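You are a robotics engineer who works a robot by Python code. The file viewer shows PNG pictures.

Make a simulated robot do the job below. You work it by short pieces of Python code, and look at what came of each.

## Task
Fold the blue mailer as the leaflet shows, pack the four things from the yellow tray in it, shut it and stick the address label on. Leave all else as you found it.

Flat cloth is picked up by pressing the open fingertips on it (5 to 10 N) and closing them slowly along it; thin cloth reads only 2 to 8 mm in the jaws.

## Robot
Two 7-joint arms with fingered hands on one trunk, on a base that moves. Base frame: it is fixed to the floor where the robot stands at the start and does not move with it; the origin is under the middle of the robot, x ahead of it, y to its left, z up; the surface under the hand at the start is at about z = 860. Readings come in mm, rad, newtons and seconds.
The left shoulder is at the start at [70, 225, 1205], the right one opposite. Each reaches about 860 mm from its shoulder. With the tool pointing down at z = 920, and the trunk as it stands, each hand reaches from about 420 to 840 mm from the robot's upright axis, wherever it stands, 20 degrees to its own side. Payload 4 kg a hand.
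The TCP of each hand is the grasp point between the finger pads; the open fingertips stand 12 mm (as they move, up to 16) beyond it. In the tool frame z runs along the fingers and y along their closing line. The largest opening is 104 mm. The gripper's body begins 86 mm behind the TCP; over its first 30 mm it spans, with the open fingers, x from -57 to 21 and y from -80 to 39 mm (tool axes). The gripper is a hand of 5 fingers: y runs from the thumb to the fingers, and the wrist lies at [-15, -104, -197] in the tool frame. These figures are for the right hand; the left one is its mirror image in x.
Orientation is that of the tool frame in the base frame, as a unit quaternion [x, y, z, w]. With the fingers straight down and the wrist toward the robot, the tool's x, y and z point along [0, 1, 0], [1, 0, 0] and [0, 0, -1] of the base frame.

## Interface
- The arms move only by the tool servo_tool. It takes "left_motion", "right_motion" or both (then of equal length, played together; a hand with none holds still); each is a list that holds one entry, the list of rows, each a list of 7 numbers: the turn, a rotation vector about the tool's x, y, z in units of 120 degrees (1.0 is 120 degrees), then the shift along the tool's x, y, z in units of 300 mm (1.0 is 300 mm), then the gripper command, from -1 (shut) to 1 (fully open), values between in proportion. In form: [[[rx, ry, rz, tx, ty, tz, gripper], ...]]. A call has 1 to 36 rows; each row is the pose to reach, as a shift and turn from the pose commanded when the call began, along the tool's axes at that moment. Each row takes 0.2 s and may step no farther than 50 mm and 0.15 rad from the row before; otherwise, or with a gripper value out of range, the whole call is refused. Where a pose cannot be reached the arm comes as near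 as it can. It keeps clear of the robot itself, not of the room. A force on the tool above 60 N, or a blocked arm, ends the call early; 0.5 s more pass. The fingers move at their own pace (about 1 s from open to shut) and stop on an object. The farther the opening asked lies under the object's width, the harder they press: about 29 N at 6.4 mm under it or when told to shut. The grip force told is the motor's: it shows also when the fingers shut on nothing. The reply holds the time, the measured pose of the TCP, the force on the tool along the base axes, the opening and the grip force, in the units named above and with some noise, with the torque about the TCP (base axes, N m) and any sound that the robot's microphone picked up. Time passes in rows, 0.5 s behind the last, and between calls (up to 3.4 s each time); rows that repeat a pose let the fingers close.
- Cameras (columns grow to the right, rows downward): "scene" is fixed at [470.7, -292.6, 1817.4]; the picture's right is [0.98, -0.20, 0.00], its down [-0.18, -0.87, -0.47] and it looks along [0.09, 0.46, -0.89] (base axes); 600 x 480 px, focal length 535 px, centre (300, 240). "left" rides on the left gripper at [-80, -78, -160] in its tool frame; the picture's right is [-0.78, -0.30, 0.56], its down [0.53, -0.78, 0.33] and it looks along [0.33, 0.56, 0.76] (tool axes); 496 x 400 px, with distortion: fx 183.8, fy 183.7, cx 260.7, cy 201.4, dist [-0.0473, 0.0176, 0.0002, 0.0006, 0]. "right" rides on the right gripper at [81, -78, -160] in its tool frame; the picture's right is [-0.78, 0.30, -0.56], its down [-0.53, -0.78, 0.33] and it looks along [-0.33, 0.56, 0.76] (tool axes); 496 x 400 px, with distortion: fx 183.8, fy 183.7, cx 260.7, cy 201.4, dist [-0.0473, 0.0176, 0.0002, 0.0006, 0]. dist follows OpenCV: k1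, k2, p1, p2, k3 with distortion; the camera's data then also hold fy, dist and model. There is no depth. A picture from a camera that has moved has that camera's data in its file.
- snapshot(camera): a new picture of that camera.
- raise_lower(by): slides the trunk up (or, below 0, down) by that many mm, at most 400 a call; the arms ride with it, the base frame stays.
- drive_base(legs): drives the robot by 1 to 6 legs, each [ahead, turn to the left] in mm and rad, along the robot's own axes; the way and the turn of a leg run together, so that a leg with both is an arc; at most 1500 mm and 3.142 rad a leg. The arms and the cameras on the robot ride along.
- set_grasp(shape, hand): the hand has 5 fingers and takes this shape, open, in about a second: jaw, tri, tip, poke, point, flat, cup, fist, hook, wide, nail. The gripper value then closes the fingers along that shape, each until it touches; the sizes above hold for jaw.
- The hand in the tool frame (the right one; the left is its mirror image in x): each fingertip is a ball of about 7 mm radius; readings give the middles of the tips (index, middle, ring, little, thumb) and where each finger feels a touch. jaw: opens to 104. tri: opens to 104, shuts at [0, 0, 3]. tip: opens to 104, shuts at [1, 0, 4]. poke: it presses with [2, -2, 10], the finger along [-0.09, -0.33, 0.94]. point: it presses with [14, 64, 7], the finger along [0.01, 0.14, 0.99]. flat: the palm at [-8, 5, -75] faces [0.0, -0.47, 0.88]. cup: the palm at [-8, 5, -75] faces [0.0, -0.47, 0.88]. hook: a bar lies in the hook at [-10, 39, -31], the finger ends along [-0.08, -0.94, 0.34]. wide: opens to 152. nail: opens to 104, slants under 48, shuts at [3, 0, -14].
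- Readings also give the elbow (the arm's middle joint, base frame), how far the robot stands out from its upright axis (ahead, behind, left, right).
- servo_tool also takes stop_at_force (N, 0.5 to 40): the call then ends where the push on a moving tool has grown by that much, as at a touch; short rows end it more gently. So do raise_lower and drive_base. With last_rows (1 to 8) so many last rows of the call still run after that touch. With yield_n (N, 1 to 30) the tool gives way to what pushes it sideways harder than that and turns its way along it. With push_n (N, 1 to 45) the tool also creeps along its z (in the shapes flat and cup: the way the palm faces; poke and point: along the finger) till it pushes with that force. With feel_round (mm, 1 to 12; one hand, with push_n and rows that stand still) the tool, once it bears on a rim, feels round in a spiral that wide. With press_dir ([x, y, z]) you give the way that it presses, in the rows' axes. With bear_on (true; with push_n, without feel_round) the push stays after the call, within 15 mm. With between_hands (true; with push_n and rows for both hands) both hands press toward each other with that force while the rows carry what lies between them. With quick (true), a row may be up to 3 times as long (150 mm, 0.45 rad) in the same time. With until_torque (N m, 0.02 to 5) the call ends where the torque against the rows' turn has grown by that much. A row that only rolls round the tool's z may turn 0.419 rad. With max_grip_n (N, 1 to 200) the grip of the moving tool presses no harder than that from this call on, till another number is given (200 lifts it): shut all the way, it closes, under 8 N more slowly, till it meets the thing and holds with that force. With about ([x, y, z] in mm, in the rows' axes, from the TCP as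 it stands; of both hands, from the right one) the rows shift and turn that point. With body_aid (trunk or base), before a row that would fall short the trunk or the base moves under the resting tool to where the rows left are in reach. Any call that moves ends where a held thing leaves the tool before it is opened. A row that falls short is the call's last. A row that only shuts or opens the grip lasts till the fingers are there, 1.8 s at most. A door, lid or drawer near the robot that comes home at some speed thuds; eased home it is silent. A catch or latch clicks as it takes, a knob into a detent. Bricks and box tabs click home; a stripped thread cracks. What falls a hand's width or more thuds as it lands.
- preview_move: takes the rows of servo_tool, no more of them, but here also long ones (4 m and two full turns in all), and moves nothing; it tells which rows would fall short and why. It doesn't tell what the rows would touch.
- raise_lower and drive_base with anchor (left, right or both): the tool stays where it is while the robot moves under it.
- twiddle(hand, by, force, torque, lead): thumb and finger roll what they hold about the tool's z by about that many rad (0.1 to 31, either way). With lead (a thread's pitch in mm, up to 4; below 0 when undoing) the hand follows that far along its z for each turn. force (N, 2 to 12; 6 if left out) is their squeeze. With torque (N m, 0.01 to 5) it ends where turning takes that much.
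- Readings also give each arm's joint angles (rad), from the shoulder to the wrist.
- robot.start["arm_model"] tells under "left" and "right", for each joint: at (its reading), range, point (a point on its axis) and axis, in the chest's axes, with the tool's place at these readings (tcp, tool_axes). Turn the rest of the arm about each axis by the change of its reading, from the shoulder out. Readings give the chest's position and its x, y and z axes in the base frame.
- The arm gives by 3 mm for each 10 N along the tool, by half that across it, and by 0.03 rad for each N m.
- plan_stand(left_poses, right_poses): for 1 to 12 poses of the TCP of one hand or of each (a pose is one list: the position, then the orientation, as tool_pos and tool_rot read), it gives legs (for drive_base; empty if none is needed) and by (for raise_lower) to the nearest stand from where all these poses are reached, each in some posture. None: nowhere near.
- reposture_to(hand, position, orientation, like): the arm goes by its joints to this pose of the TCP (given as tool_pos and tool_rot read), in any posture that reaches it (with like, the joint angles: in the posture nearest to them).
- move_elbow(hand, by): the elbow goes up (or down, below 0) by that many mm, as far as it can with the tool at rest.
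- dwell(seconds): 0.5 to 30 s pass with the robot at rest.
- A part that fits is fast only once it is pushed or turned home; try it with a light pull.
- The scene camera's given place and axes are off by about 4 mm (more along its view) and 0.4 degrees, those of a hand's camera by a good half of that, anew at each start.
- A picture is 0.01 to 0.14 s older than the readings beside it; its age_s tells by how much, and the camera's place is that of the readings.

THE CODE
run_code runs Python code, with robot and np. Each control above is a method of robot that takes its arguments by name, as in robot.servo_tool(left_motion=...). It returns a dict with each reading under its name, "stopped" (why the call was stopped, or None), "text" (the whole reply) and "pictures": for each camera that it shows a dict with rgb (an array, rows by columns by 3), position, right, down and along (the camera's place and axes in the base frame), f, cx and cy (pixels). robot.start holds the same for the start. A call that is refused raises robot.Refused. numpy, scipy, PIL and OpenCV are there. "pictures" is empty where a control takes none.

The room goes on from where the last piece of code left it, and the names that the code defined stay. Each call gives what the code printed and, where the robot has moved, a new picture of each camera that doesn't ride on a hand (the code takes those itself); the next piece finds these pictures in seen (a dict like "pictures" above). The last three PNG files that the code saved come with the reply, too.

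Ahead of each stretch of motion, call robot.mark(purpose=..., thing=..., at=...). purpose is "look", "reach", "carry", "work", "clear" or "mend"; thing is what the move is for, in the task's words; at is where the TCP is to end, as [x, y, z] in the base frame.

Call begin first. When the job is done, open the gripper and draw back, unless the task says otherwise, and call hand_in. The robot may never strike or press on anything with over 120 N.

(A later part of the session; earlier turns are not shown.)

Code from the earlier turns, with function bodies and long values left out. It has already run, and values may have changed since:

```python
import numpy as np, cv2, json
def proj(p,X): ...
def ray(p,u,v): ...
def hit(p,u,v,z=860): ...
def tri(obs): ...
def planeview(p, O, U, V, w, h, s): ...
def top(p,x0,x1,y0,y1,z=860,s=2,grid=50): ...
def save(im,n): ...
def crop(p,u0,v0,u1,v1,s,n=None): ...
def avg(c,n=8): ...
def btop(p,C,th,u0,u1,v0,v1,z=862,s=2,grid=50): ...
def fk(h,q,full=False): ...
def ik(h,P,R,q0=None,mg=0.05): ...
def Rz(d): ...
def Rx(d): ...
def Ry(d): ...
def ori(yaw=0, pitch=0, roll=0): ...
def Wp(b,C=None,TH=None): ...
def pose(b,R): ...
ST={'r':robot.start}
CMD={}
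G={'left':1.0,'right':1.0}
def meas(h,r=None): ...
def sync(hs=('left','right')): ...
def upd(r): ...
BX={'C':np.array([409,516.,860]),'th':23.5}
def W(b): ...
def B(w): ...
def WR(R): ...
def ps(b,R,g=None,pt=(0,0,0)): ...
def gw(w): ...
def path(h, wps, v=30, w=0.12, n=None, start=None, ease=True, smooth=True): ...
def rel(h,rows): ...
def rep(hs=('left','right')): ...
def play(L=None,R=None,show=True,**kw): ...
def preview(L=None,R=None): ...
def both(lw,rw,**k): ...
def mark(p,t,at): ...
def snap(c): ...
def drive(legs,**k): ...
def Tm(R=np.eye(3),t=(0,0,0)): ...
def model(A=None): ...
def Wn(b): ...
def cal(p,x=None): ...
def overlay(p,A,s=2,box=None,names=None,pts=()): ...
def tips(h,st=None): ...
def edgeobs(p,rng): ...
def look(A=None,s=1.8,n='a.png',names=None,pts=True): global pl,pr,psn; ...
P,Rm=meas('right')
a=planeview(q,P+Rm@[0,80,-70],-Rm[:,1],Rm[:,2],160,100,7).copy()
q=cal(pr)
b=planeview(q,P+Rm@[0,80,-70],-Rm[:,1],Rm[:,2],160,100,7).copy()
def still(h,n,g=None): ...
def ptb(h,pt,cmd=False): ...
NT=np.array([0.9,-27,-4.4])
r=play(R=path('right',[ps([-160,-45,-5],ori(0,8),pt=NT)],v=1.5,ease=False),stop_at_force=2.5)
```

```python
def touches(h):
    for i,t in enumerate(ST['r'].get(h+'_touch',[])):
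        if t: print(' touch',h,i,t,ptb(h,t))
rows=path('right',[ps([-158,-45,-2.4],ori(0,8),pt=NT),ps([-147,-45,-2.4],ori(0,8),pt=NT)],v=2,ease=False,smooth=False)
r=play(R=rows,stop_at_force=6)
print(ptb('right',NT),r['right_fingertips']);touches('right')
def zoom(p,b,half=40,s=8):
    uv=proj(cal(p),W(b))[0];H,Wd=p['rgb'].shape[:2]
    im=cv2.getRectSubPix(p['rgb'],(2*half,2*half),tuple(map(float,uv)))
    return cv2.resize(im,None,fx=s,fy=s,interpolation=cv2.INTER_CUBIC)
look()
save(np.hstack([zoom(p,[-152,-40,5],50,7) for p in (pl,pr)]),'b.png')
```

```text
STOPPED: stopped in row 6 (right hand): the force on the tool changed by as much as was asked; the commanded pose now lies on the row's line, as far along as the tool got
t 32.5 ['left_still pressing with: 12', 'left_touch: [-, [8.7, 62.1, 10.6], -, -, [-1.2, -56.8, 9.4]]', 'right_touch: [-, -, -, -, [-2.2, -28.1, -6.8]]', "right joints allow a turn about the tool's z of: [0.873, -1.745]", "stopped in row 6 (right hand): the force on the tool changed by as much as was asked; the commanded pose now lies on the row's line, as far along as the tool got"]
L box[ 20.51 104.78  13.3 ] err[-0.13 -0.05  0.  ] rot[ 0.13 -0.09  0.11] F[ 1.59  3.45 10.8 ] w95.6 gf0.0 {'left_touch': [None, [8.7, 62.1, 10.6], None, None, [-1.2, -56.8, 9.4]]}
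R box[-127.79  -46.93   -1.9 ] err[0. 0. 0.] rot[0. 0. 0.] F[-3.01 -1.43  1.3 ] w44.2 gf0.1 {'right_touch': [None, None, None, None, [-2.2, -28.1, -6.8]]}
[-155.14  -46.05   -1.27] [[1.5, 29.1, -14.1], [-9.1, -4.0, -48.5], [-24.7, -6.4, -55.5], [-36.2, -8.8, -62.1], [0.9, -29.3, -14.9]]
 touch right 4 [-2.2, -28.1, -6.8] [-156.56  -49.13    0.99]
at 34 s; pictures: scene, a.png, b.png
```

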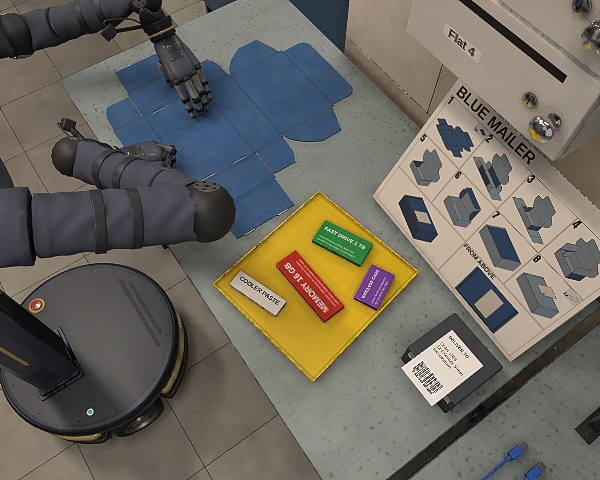

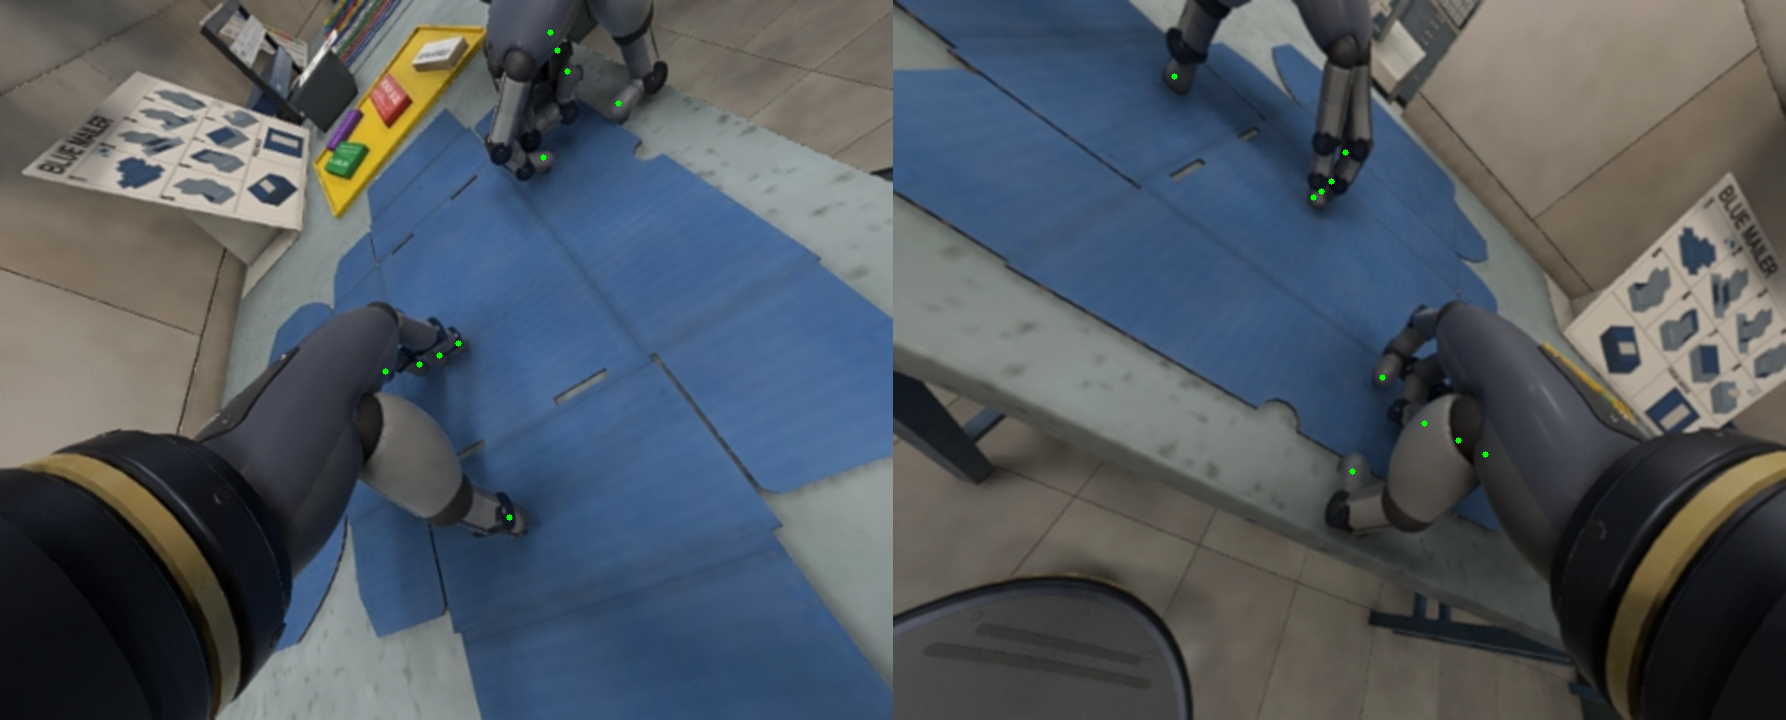

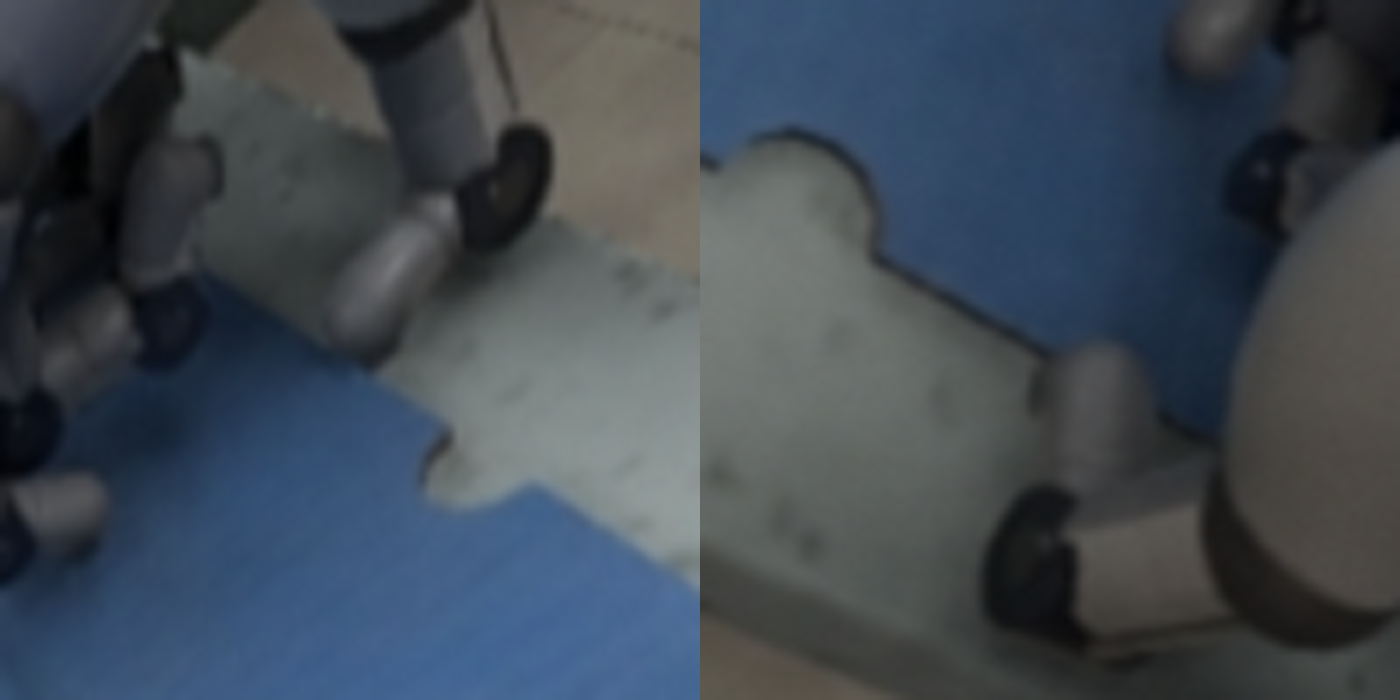

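```python
def unz(p,b,half,s,x,y):
    uv=proj(cal(p),W(b))[0];return (cal(p),uv[0]+(x+0.5)/s-half,uv[1]+(y+0.5)/s-half)
P,Rm=meas('right')
for nm,a,b in [('nail',(375,352),(340,388)),('ball',(362,310),(400,385)),('joint',(505,200),(325,570)),('notchR',(446,422),(178,258))]:
    X,e=tri([unz(pl,[-152,-40,5],50,7,*a),unz(pr,[-152,-40,5],50,7,*b)]);print(nm,B(X),Rm.T@(X-P),e)
def sideview(p,O,U,V,w,h,s,step=5):
    a=planeview(cal(p),O,U,V,w,h,s).copy()
    for y in range(0,w+1,step):
        for z in range(0,h+1,step): cv2.circle(a,(y*s,z*s),1,(255,255,0),-1)
    return a
U=WR(np.eye(3))[:,0]
save(np.vstack([sideview(p,W([-195,-46,35]),U,np.array([0,0,-1.]),80,45,12) for p in (pl,pr)]),'a.png')
```

```text
nail [-155.97  -41.66    0.76] [  5.27 -27.54  -6.57] [array([-0.6, -0.2]), array([-0.9,  0.3])]
ball [-156.19  -44.87    8.26] [  1.99 -26.73 -13.99] [array([-1.5, -0.6]), array([-2.1,  0.6])]
joint [-180.93  -41.75    8.08] [  5.12 -51.25 -17.25] [array([-1.3, -0.4]), array([-1.8,  0.6])]
notchR [-151.96  -13.47    1.98] [ 33.45 -23.33  -7.49] [array([-1. , -0.3]), array([-1.3,  0.4])]
at 34 s; pictures: a.png
```

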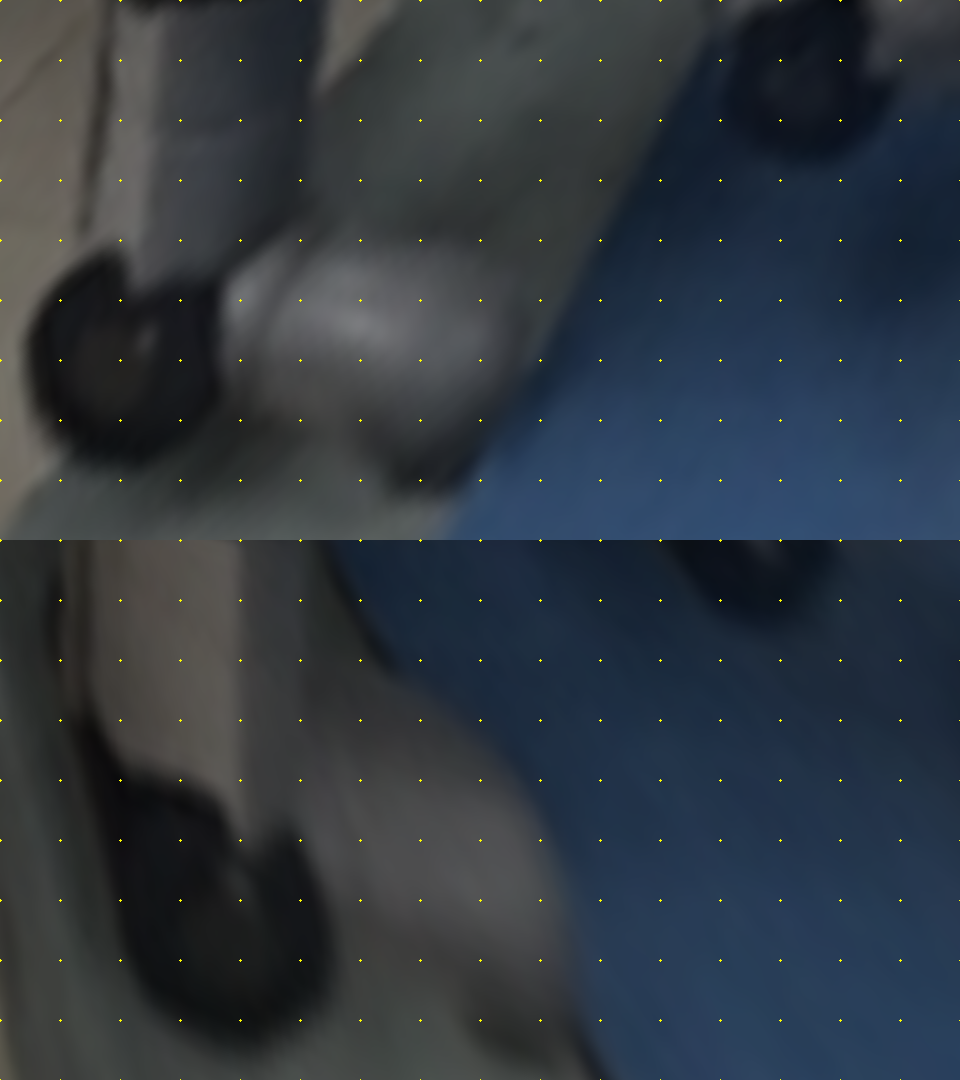

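```python
c=ptb('right',NT,True);print(c)
rows=path('right',[ps([-151.5,-46,-2.3],ori(0,8),pt=NT)],v=1.3,ease=False)
r=play(R=rows+[rows[-1]],stop_at_force=9)
print(ptb('right',NT),r['right_fingertips']);touches('right')
look()
save(np.vstack([sideview(p,W([-195,-46,35]),U,np.array([0,0,-1.]),80,45,12) for p in (pl,pr)]),'a.png')
```

```text
[-155.14  -46.05   -1.27]
t 36.7 ['left_still pressing with: 12', 'left_touch: [-, [7.6, 61.9, 11.1], -, -, [-2.4, -58.3, 9.1]]', 'right_touch: [-, -, -, -, [-2.3, -28.4, -7.1]]', "right joints allow a turn about the tool's z of: [0.873, -1.745]"]
L box[ 20.61 104.74  13.5 ] err[-0.04 -0.09  0.2 ] rot[ 0.09  0.14 -0.11] F[ 3.44  1.67 12.5 ] w95.7 gf0.0 {'left_touch': [None, [7.6, 61.9, 11.1], None, None, [-2.4, -58.3, 9.1]]}
R box[-127.13  -47.43   -2.  ] err[-2.98 -0.53  0.9 ] rot[ 0.59  0.23 -0.32] F[-7.2 -1.8  5.7] w44.9 gf0.1 {'right_touch': [None, None, None, None, [-2.3, -28.4, -7.1]]}
[-154.48  -46.7    -1.12] [[1.5, 29.1, -14.1], [-9.1, -4.0, -48.5], [-24.7, -6.4, -55.5], [-36.2, -8.8, -62.1], [0.9, -31.2, -15.7]]
 touch right 4 [-2.3, -28.4, -7.1] [-156.2   -49.92    1.37]
at 38 s; pictures: scene, a.png
```

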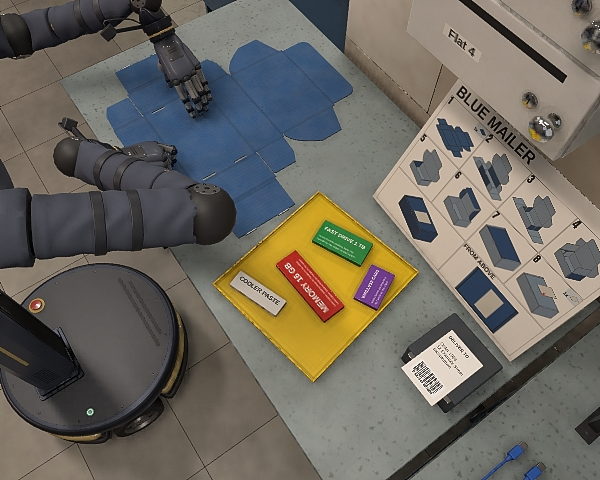

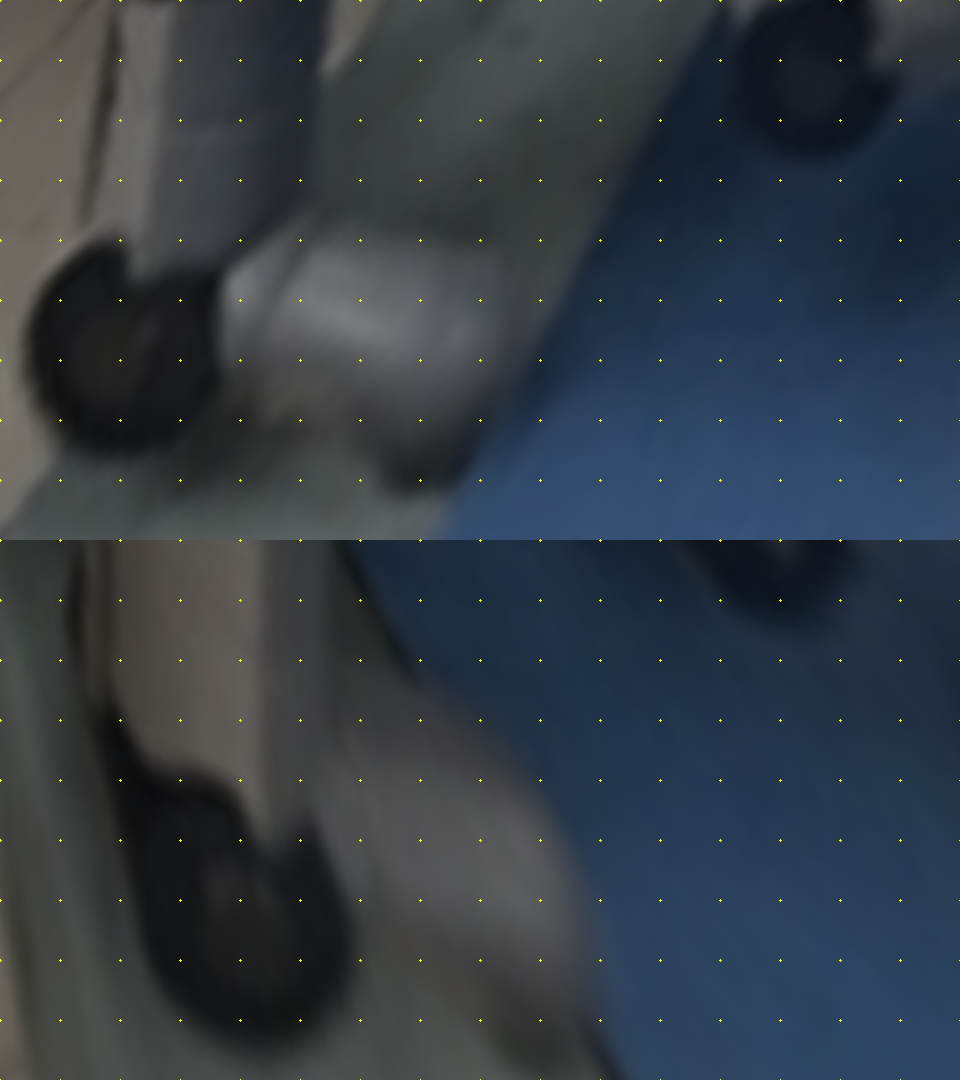

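```python
def arcF(a,r,v,z0=-2.3): 
    a=np.radians(a);return [-76.8-r*np.cos(a),v,z0+r*np.sin(a)]
rows=[ps(arcF(a,74.7,-46),ori(0,8),G['right'],NT) for a in [1.5,3.5,6,9,12,15]]
r=play(R=rows)
print(ptb('right',NT),r['right_fingertips']);touches('right')
look(dict(F=15),names=['F'])
save(np.vstack([sideview(p,W([-195,-46,45]),U,np.array([0,0,-1.]),90,55,10) for p in (pl,pr)]),'b.png')
```

```text
t 41.8 ['left_still pressing with: 12', 'left_touch: [-, [8.6, 62.2, 11.4], -, -, [-3.9, -62.4, 8.7]]', "right joints allow a turn about the tool's z of: [0.873, -1.571]"]
L box[ 20.89 104.4   13.3 ] err[ 0.25 -0.43  0.  ] rot[-0.02  0.11  0.  ] F[ 0.97  0.23 13.2 ] w92.3 gf0.1 {'left_touch': [None, [8.6, 62.2, 11.4], None, None, [-3.9, -62.4, 8.7]]}
R box[-120.65  -46.52   13.8 ] err[ 0.96  0.38 -2.63] rot[ 0.18  0.21 -0.07] F[-0.46  0.2   0.  ] w44.4 gf0.1 {}
[-147.99  -45.67   14.49] [[1.5, 29.1, -14.1], [-9.1, -4.0, -48.5], [-24.7, -6.4, -55.5], [-36.2, -8.8, -62.1], [1.1, -30.2, -15.0]]
at 43 s; pictures: scene, a.png, b.png
```

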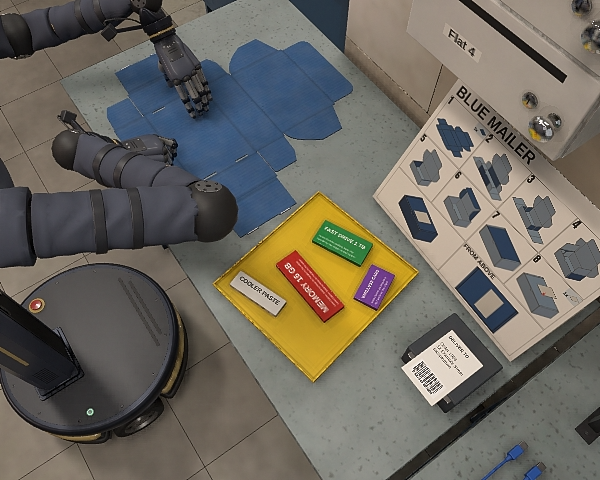

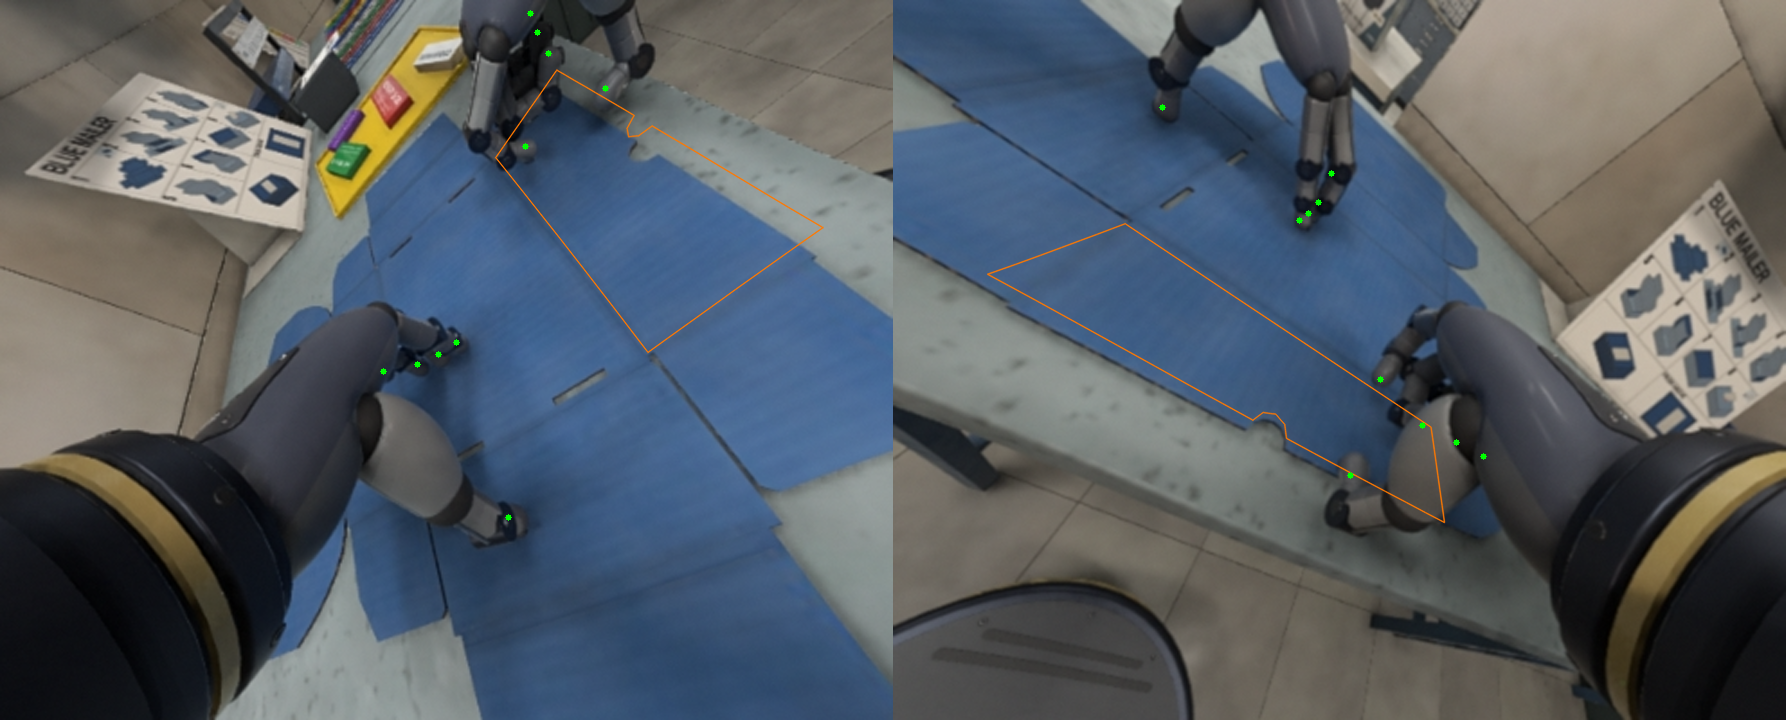

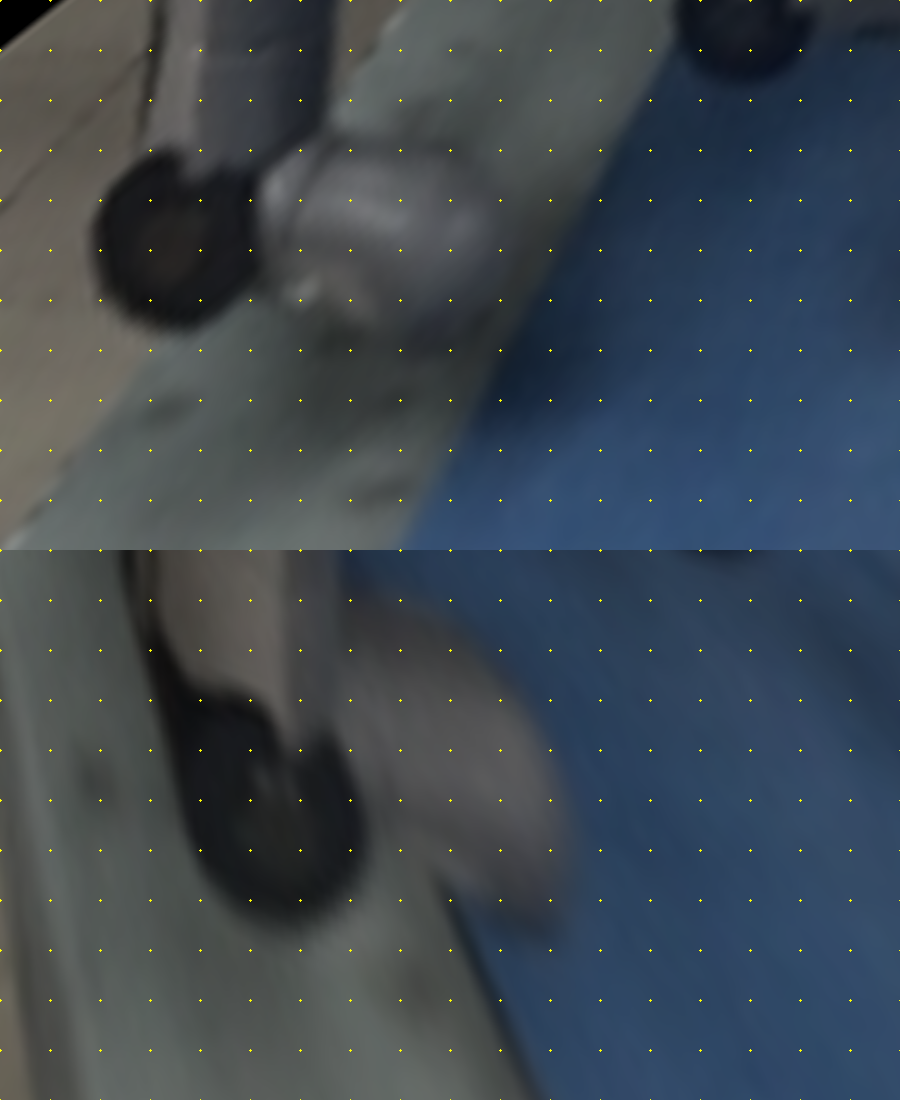

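```python
def fitblank(pics,A0=None,keys=('u','v','yaw')):
    pass
mark('mend','blue mailer: front wall',W([-135,-15,0]))
NC=np.array([-2.5,-26,-5.6])
r=play(L=still('left',5),push_n=22,bear_on=True,show=False)
r=play(R=path('right',[ps([-158,-38,12],ori(25,8),pt=NC),ps([-158,-35,3.5],ori(45,8),pt=NC)],v=12,w=0.12),show=False)
r=play(R=path('right',[ps([-158,-35,-4],ori(45,8),pt=NC)],v=1.5,ease=False),stop_at_force=2.5)
print(ptb('right',NC),r['right_fingertips'],r['right_joint angles']);touches('right')
z0=ptb('right',NC)[2]
rows=path('right',[ps([-143,-35,z0-0.3],ori(45,8),pt=NC)],v=1.5,ease=False,smooth=False)
r=play(R=rows,stop_at_force=6)
print(ptb('right',NC),r['right_fingertips']);touches('right')
look()
save(np.hstack([zoom(p,[-152,-35,5],35,10) for p in (pl,pr)]),'b.png')
```

```text
STOPPED: stopped in row 4 (right hand): the force on the tool changed by as much as was asked; the commanded pose now lies on the row's line, as far along as the tool got
t 48.8 ['left_still pressing with: 22', 'left_touch: [-, [8.4, 62.4, 11.0], -, -, [-4.0, -62.1, 8.0]]', 'right_touch: [-, -, -, -, [-3.4, -32.7, -6.5]]', "right joints allow a turn about the tool's z of: [1.745, -3.142]", "stopped in row 4 (right hand): the force on the tool changed by as much as was asked; the commanded pose now lies on the row's line, as far along as the tool got"]
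L box[ 20.83 103.23  12.7 ] err[-1.22  0.2  -0.6 ] rot[ 0.16 -0.2   0.22] F[ 1.11  2.57 22.4 ] w92.1 gf0.0 {'left_touch': [None, [8.4, 62.4, 11.0], None, None, [-4.0, -62.1, 8.0]]}
R box[-141.4   -13.31   -2.5 ] err[0. 0. 0.] rot[0. 0. 0.] F[0.32 0.73 2.  ] w44.6 gf0.0 {'right_touch': [None, None, None, None, [-3.4, -32.7, -6.5]]}
[-158.31  -33.89   -0.6 ] [[1.5, 29.1, -14.1], [-9.1, -4.0, -48.5], [-24.7, -6.4, -55.5], [-36.2, -8.8, -62.1], [1.1, -30.2, -15.0]] [1.478, 0.522, -2.176, 2.314, 0.161, -0.991, 1.578]
 touch right 4 [-3.4, -32.7, -6.5] [-162.44  -39.33   -0.65]
STOPPED: stopped in row 10 (right hand): the force on the tool changed by as much as was asked; the commanded pose now lies on the row's line, as far along as the tool got
t 51.5 ['left_still pressing with: 22', 'left_touch: [-, [7.9, 62.7, 10.3], -, -, [-4.8, -61.4, 7.8]]', 'right_touch: [-, -, -, -, [-2.7, -26.0, -7.2]]', "right joints allow a turn about the tool's z of: [1.745, -3.142]", "stopped in row 10 (right hand): the force on the tool changed by as much as was asked; the commanded pose now lies on the row's line, as far along as the tool got"]
L box[ 21.06 103.02  12.7 ] err[-0.98 -0.01 -0.6 ] rot[ 0.04 -0.23  0.33] F[ 2.3   2.06 21.3 ] w92.5 gf0.0 {'left_touch': [None, [7.9, 62.7, 10.3], None, None, [-4.8, -61.4, 7.8]]}
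R box[-133.05  -14.4    -2.7 ] err[0. 0. 0.] rot[0. 0. 0.] F[-4.28  0.43  0.9 ] w44.6 gf0.0 {'right_touch': [None, None, None, None, [-2.7, -26.0, -7.2]]}
[-150.08  -34.89   -0.79] [[1.5, 29.1, -14.1], [-9.1, -4.0, -48.5], [-24.7, -6.4, -55.5], [-36.2, -8.8, -62.1], [1.1, -30.2, -15.0]]
 touch right 4 [-2.7, -26.0, -7.2] [-150.09  -35.19    0.79]
at 53 s; pictures: scene, a.png, b.png
```

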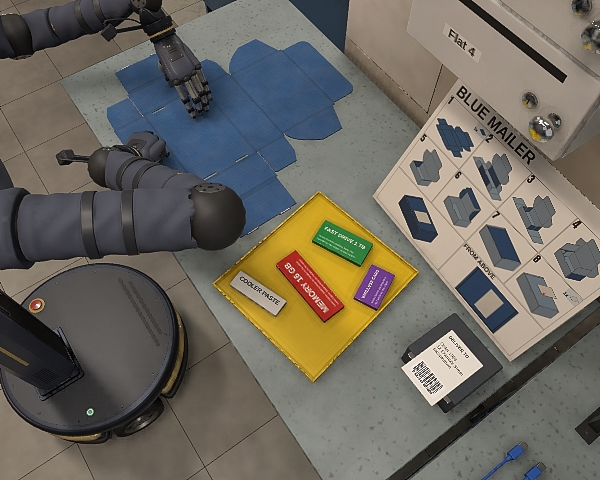

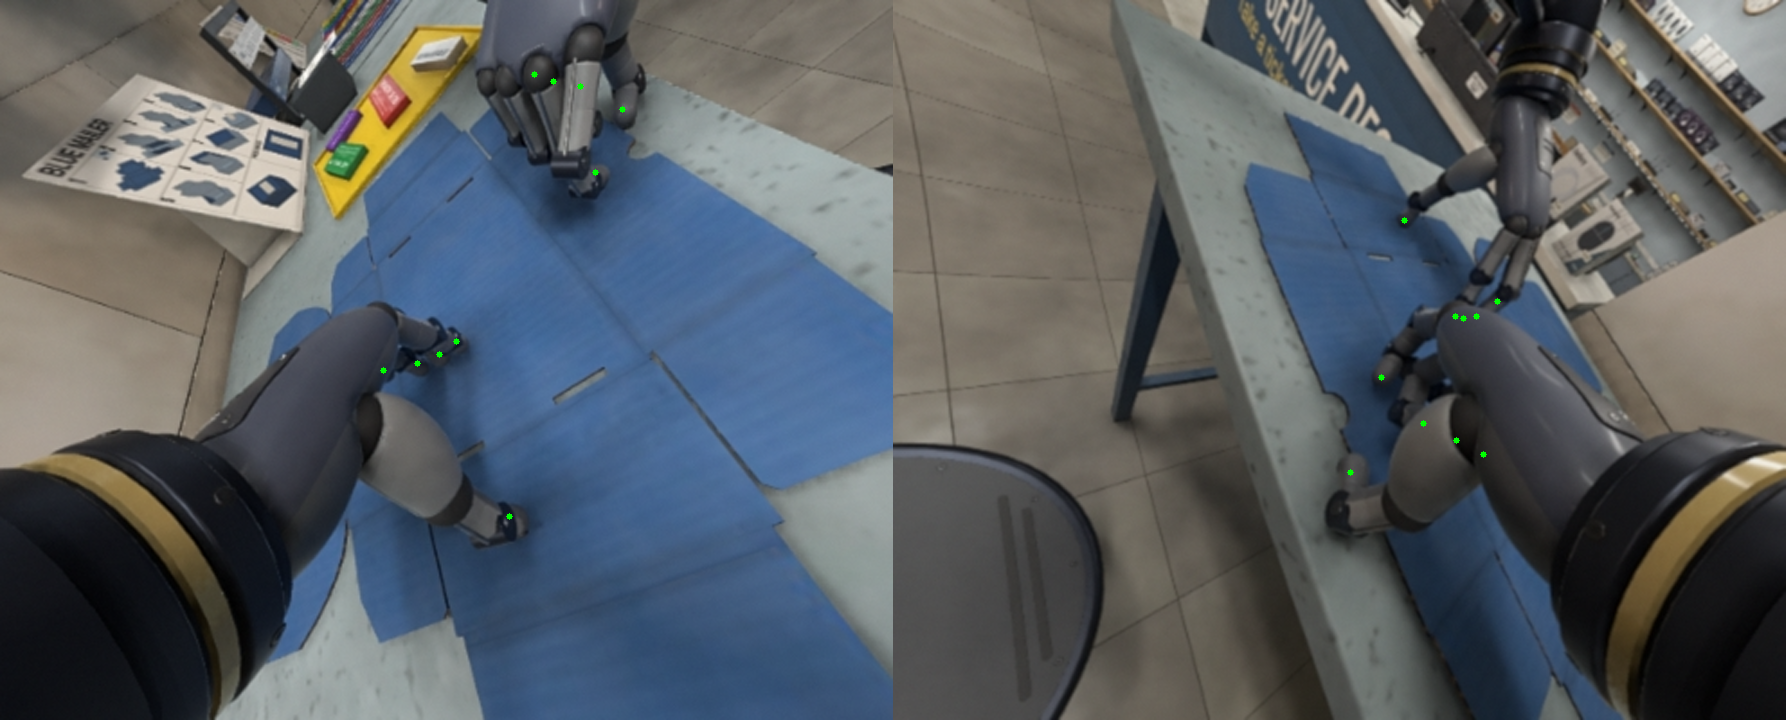

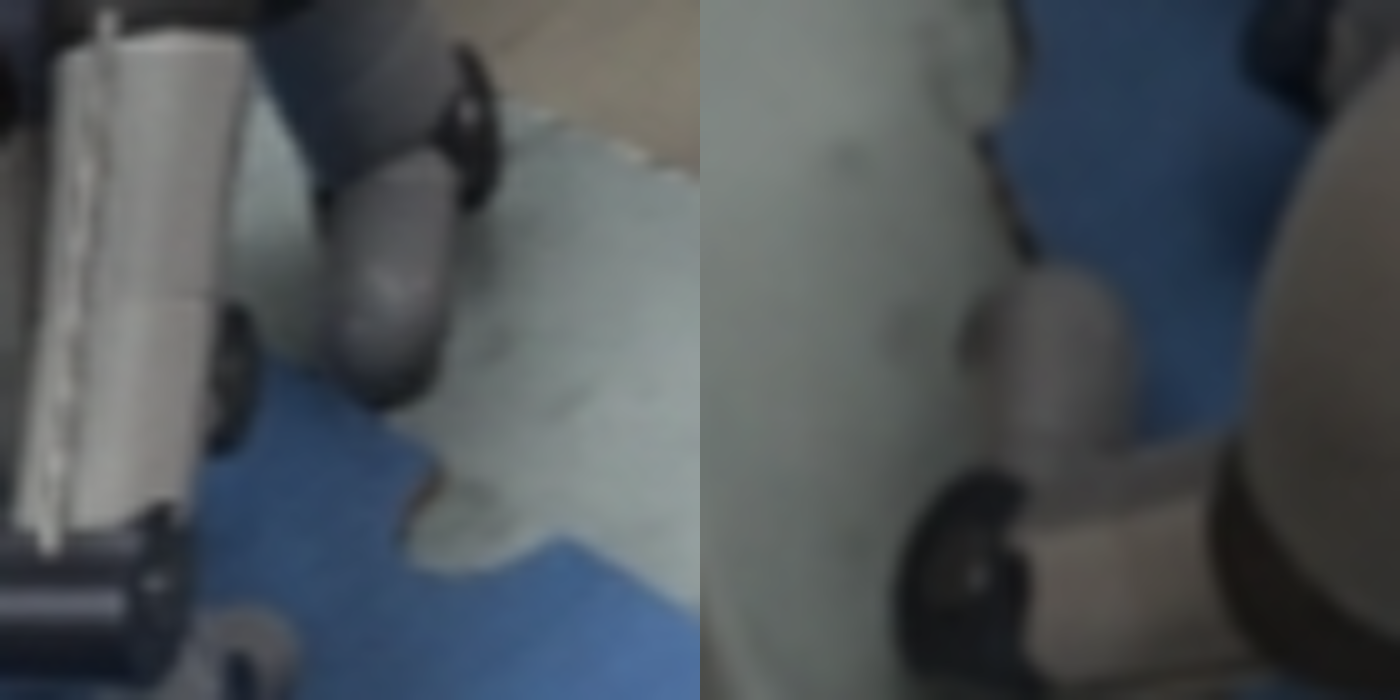

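```python
c=ptb('right',NC,True);print(c)
rows=[ps(c+[0,0,dz],ori(45,8),G['right'],NC) for dz in [0,0,1,2,3.5,5,7,9,11,13,15,17,18]]
pd=CMD['right'][1].T@WR(np.eye(3))[:,0]
r=play(R=rows,push_n=7,press_dir=[float(x) for x in pd])
print(ptb('right',NC),r['right_fingertips']);touches('right')
look(dict(F=14,u=2,yaw=0.8),names=['F','base'])
save(np.hstack([zoom(p,[-148,-35,15],35,10) for p in (pl,pr)]),'b.png')
```

```text
[-150.08  -34.89   -0.79]
t 57.6 ['left_still pressing with: 22', 'left_touch: [-, [7.7, 62.2, 11.1], -, -, [-5.2, -62.5, 8.2]]', "right joints allow a turn about the tool's z of: [1.745, -3.142]"]
L box[ 21.23 103.16  12.9 ] err[-0.81  0.13 -0.4 ] rot[ 0.13 -0.09  0.11] F[ 2.92  2.23 22.9 ] w92.1 gf0.0 {'left_touch': [None, [7.7, 62.2, 11.1], None, None, [-5.2, -62.5, 8.2]]}
R box[-126.72  -15.38   15.1 ] err[0. 0. 0.] rot[0. 0. 0.] F[ 0.46 -0.2  -0.5 ] w44.1 gf0.1 {}
[-143.77  -35.86   16.94] [[1.5, 29.1, -14.1], [-9.1, -4.0, -48.5], [-24.7, -6.4, -55.5], [-36.2, -8.8, -62.1], [1.1, -30.2, -15.0]]
at 59 s; pictures: scene, a.png, b.png
```

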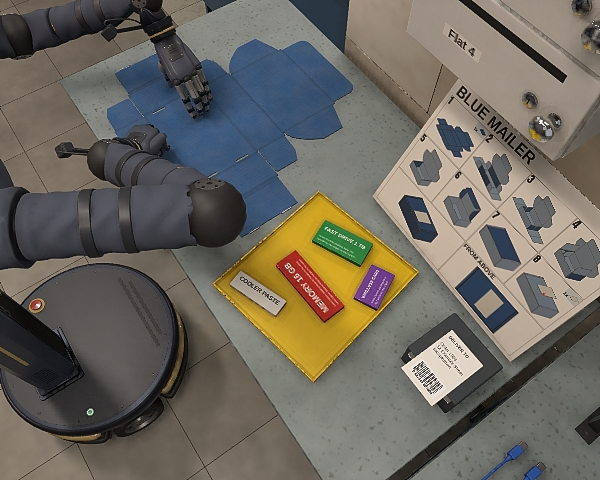

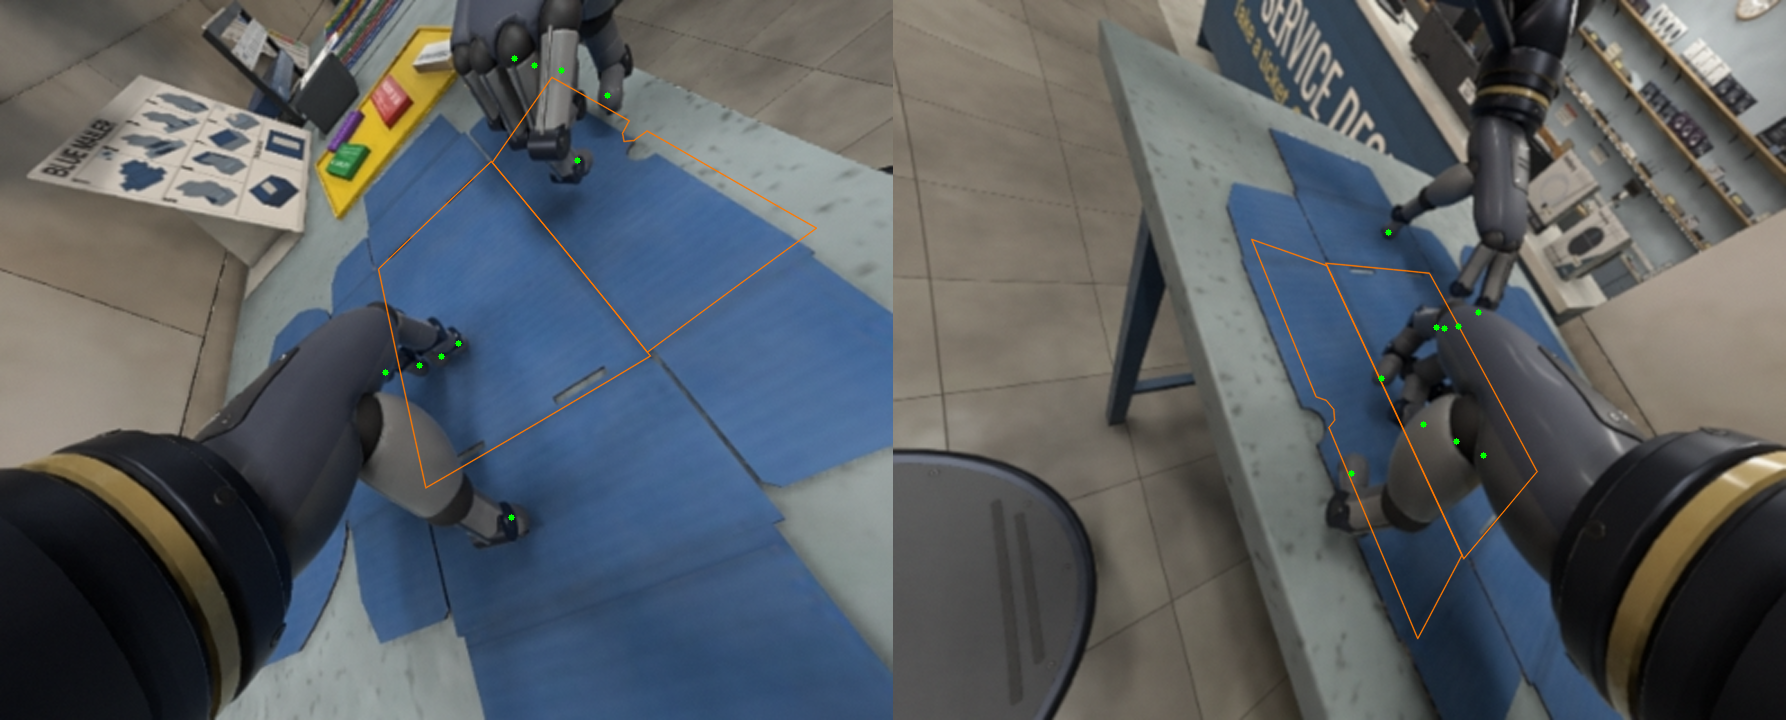

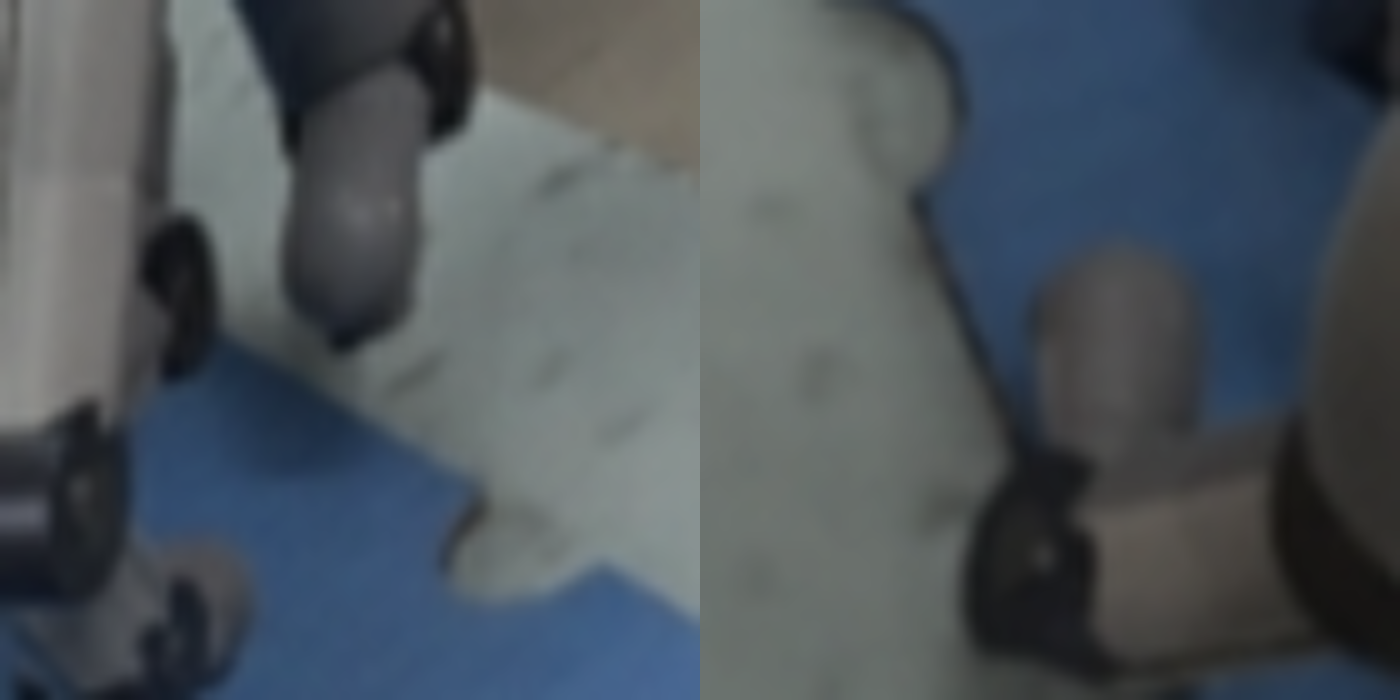

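```python
TB=dict(C=BX['C'].copy(),th=BX['th'])
mark('mend','blue mailer: slide it to the table edge',W([-130,105,13]))
r=play(L=still('left',3),push_n=13,bear_on=True,show=False)
r=drive([[-150,0]]);print(r['text']);rep()
look(dict(u=-148,yaw=1),names=None)
save(overlay(psn,dict(u=-148,yaw=1),3,(0,20,370,300)),'b.png')
```

```text
None [-185.2, 252.3, 0.404] 62.3
time_s: 62.3
left_tool_pos: [246.5, 561.2, 872.7]
left_tool_rot: [0.979, 0.202, 0.005, 0.009]
left_force: [-1.9, -0.7, 11.9]
left_torque: [-0.47, -0.26, -0.06]
left_gripper_width: 93.0
left_grasp_force: 0.0
left_shape: jaw
left_fingertips: [[-6.1, 57.6, 2.8], [8.5, 58.4, 3.4], [27.8, 60.6, 0.0], [43.0, 56.8, -19.1], [-1.1, -55.7, 1.1]]
left_touch: [-, [8.6, 60.7, 10.8], -, -, [-3.9, -61.4, 8.3]]
left_joint angles: [0.698, 0.497, -0.632, 1.555, 1.333, -1.48, -0.948]
left_elbow: [-82.4, 701.5, 988.2]
right_tool_pos: [158.6, 395.6, 874.5]
right_tool_rot: [0.188, 0.98, 0.07, 0.014]
right_force: [-0.2, 0.6, -0.5]
right_torque: [-0.01, -0.03, 0.0]
right_gripper_width: 44.1
right_grasp_force: 0.0
right_shape: nail
right_fingertips: [[1.5, 29.1, -14.1], [-9.1, -4.0, -48.5], [-24.7, -6.4, -55.5], [-36.2, -8.8, -62.1], [1.1, -30.2, -15.0]]
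right_joint angles: [1.532, 0.539, -2.147, 2.318, 0.237, -0.962, 1.545]
right_elbow: [296.7, 42.9, 1182.2]
trunk travel left (down, up): [-701.0, 239.0]
robot x, y, heading: [-185.2, 252.3, 0.404]
stands out: [585.0, 270.0, 451.0, 456.0]
chest position: [-187.4, 249.5, 1206.3]
chest axes: [[0.9185, 0.3953, 0.0014], [-0.3953, 0.9185, 0.0004], [-0.0011, -0.001, 1.0]]
L box[-131.36  102.79   12.7 ] err[0. 0. 0.] rot[0. 0. 0.] F[-2.02  0.11 11.9 ] w93.0 gf0.0 {'left_touch': [None, [8.6, 60.7, 10.8], None, None, [-3.9, -61.4, 8.3]]}
R box[-277.59  -14.54   14.5 ] err[0. 0. 0.] rot[0. 0. 0.] F[ 0.05  0.63 -0.5 ] w44.1 gf0.0 {}
at 63 s; pictures: scene, a.png, b.png
```

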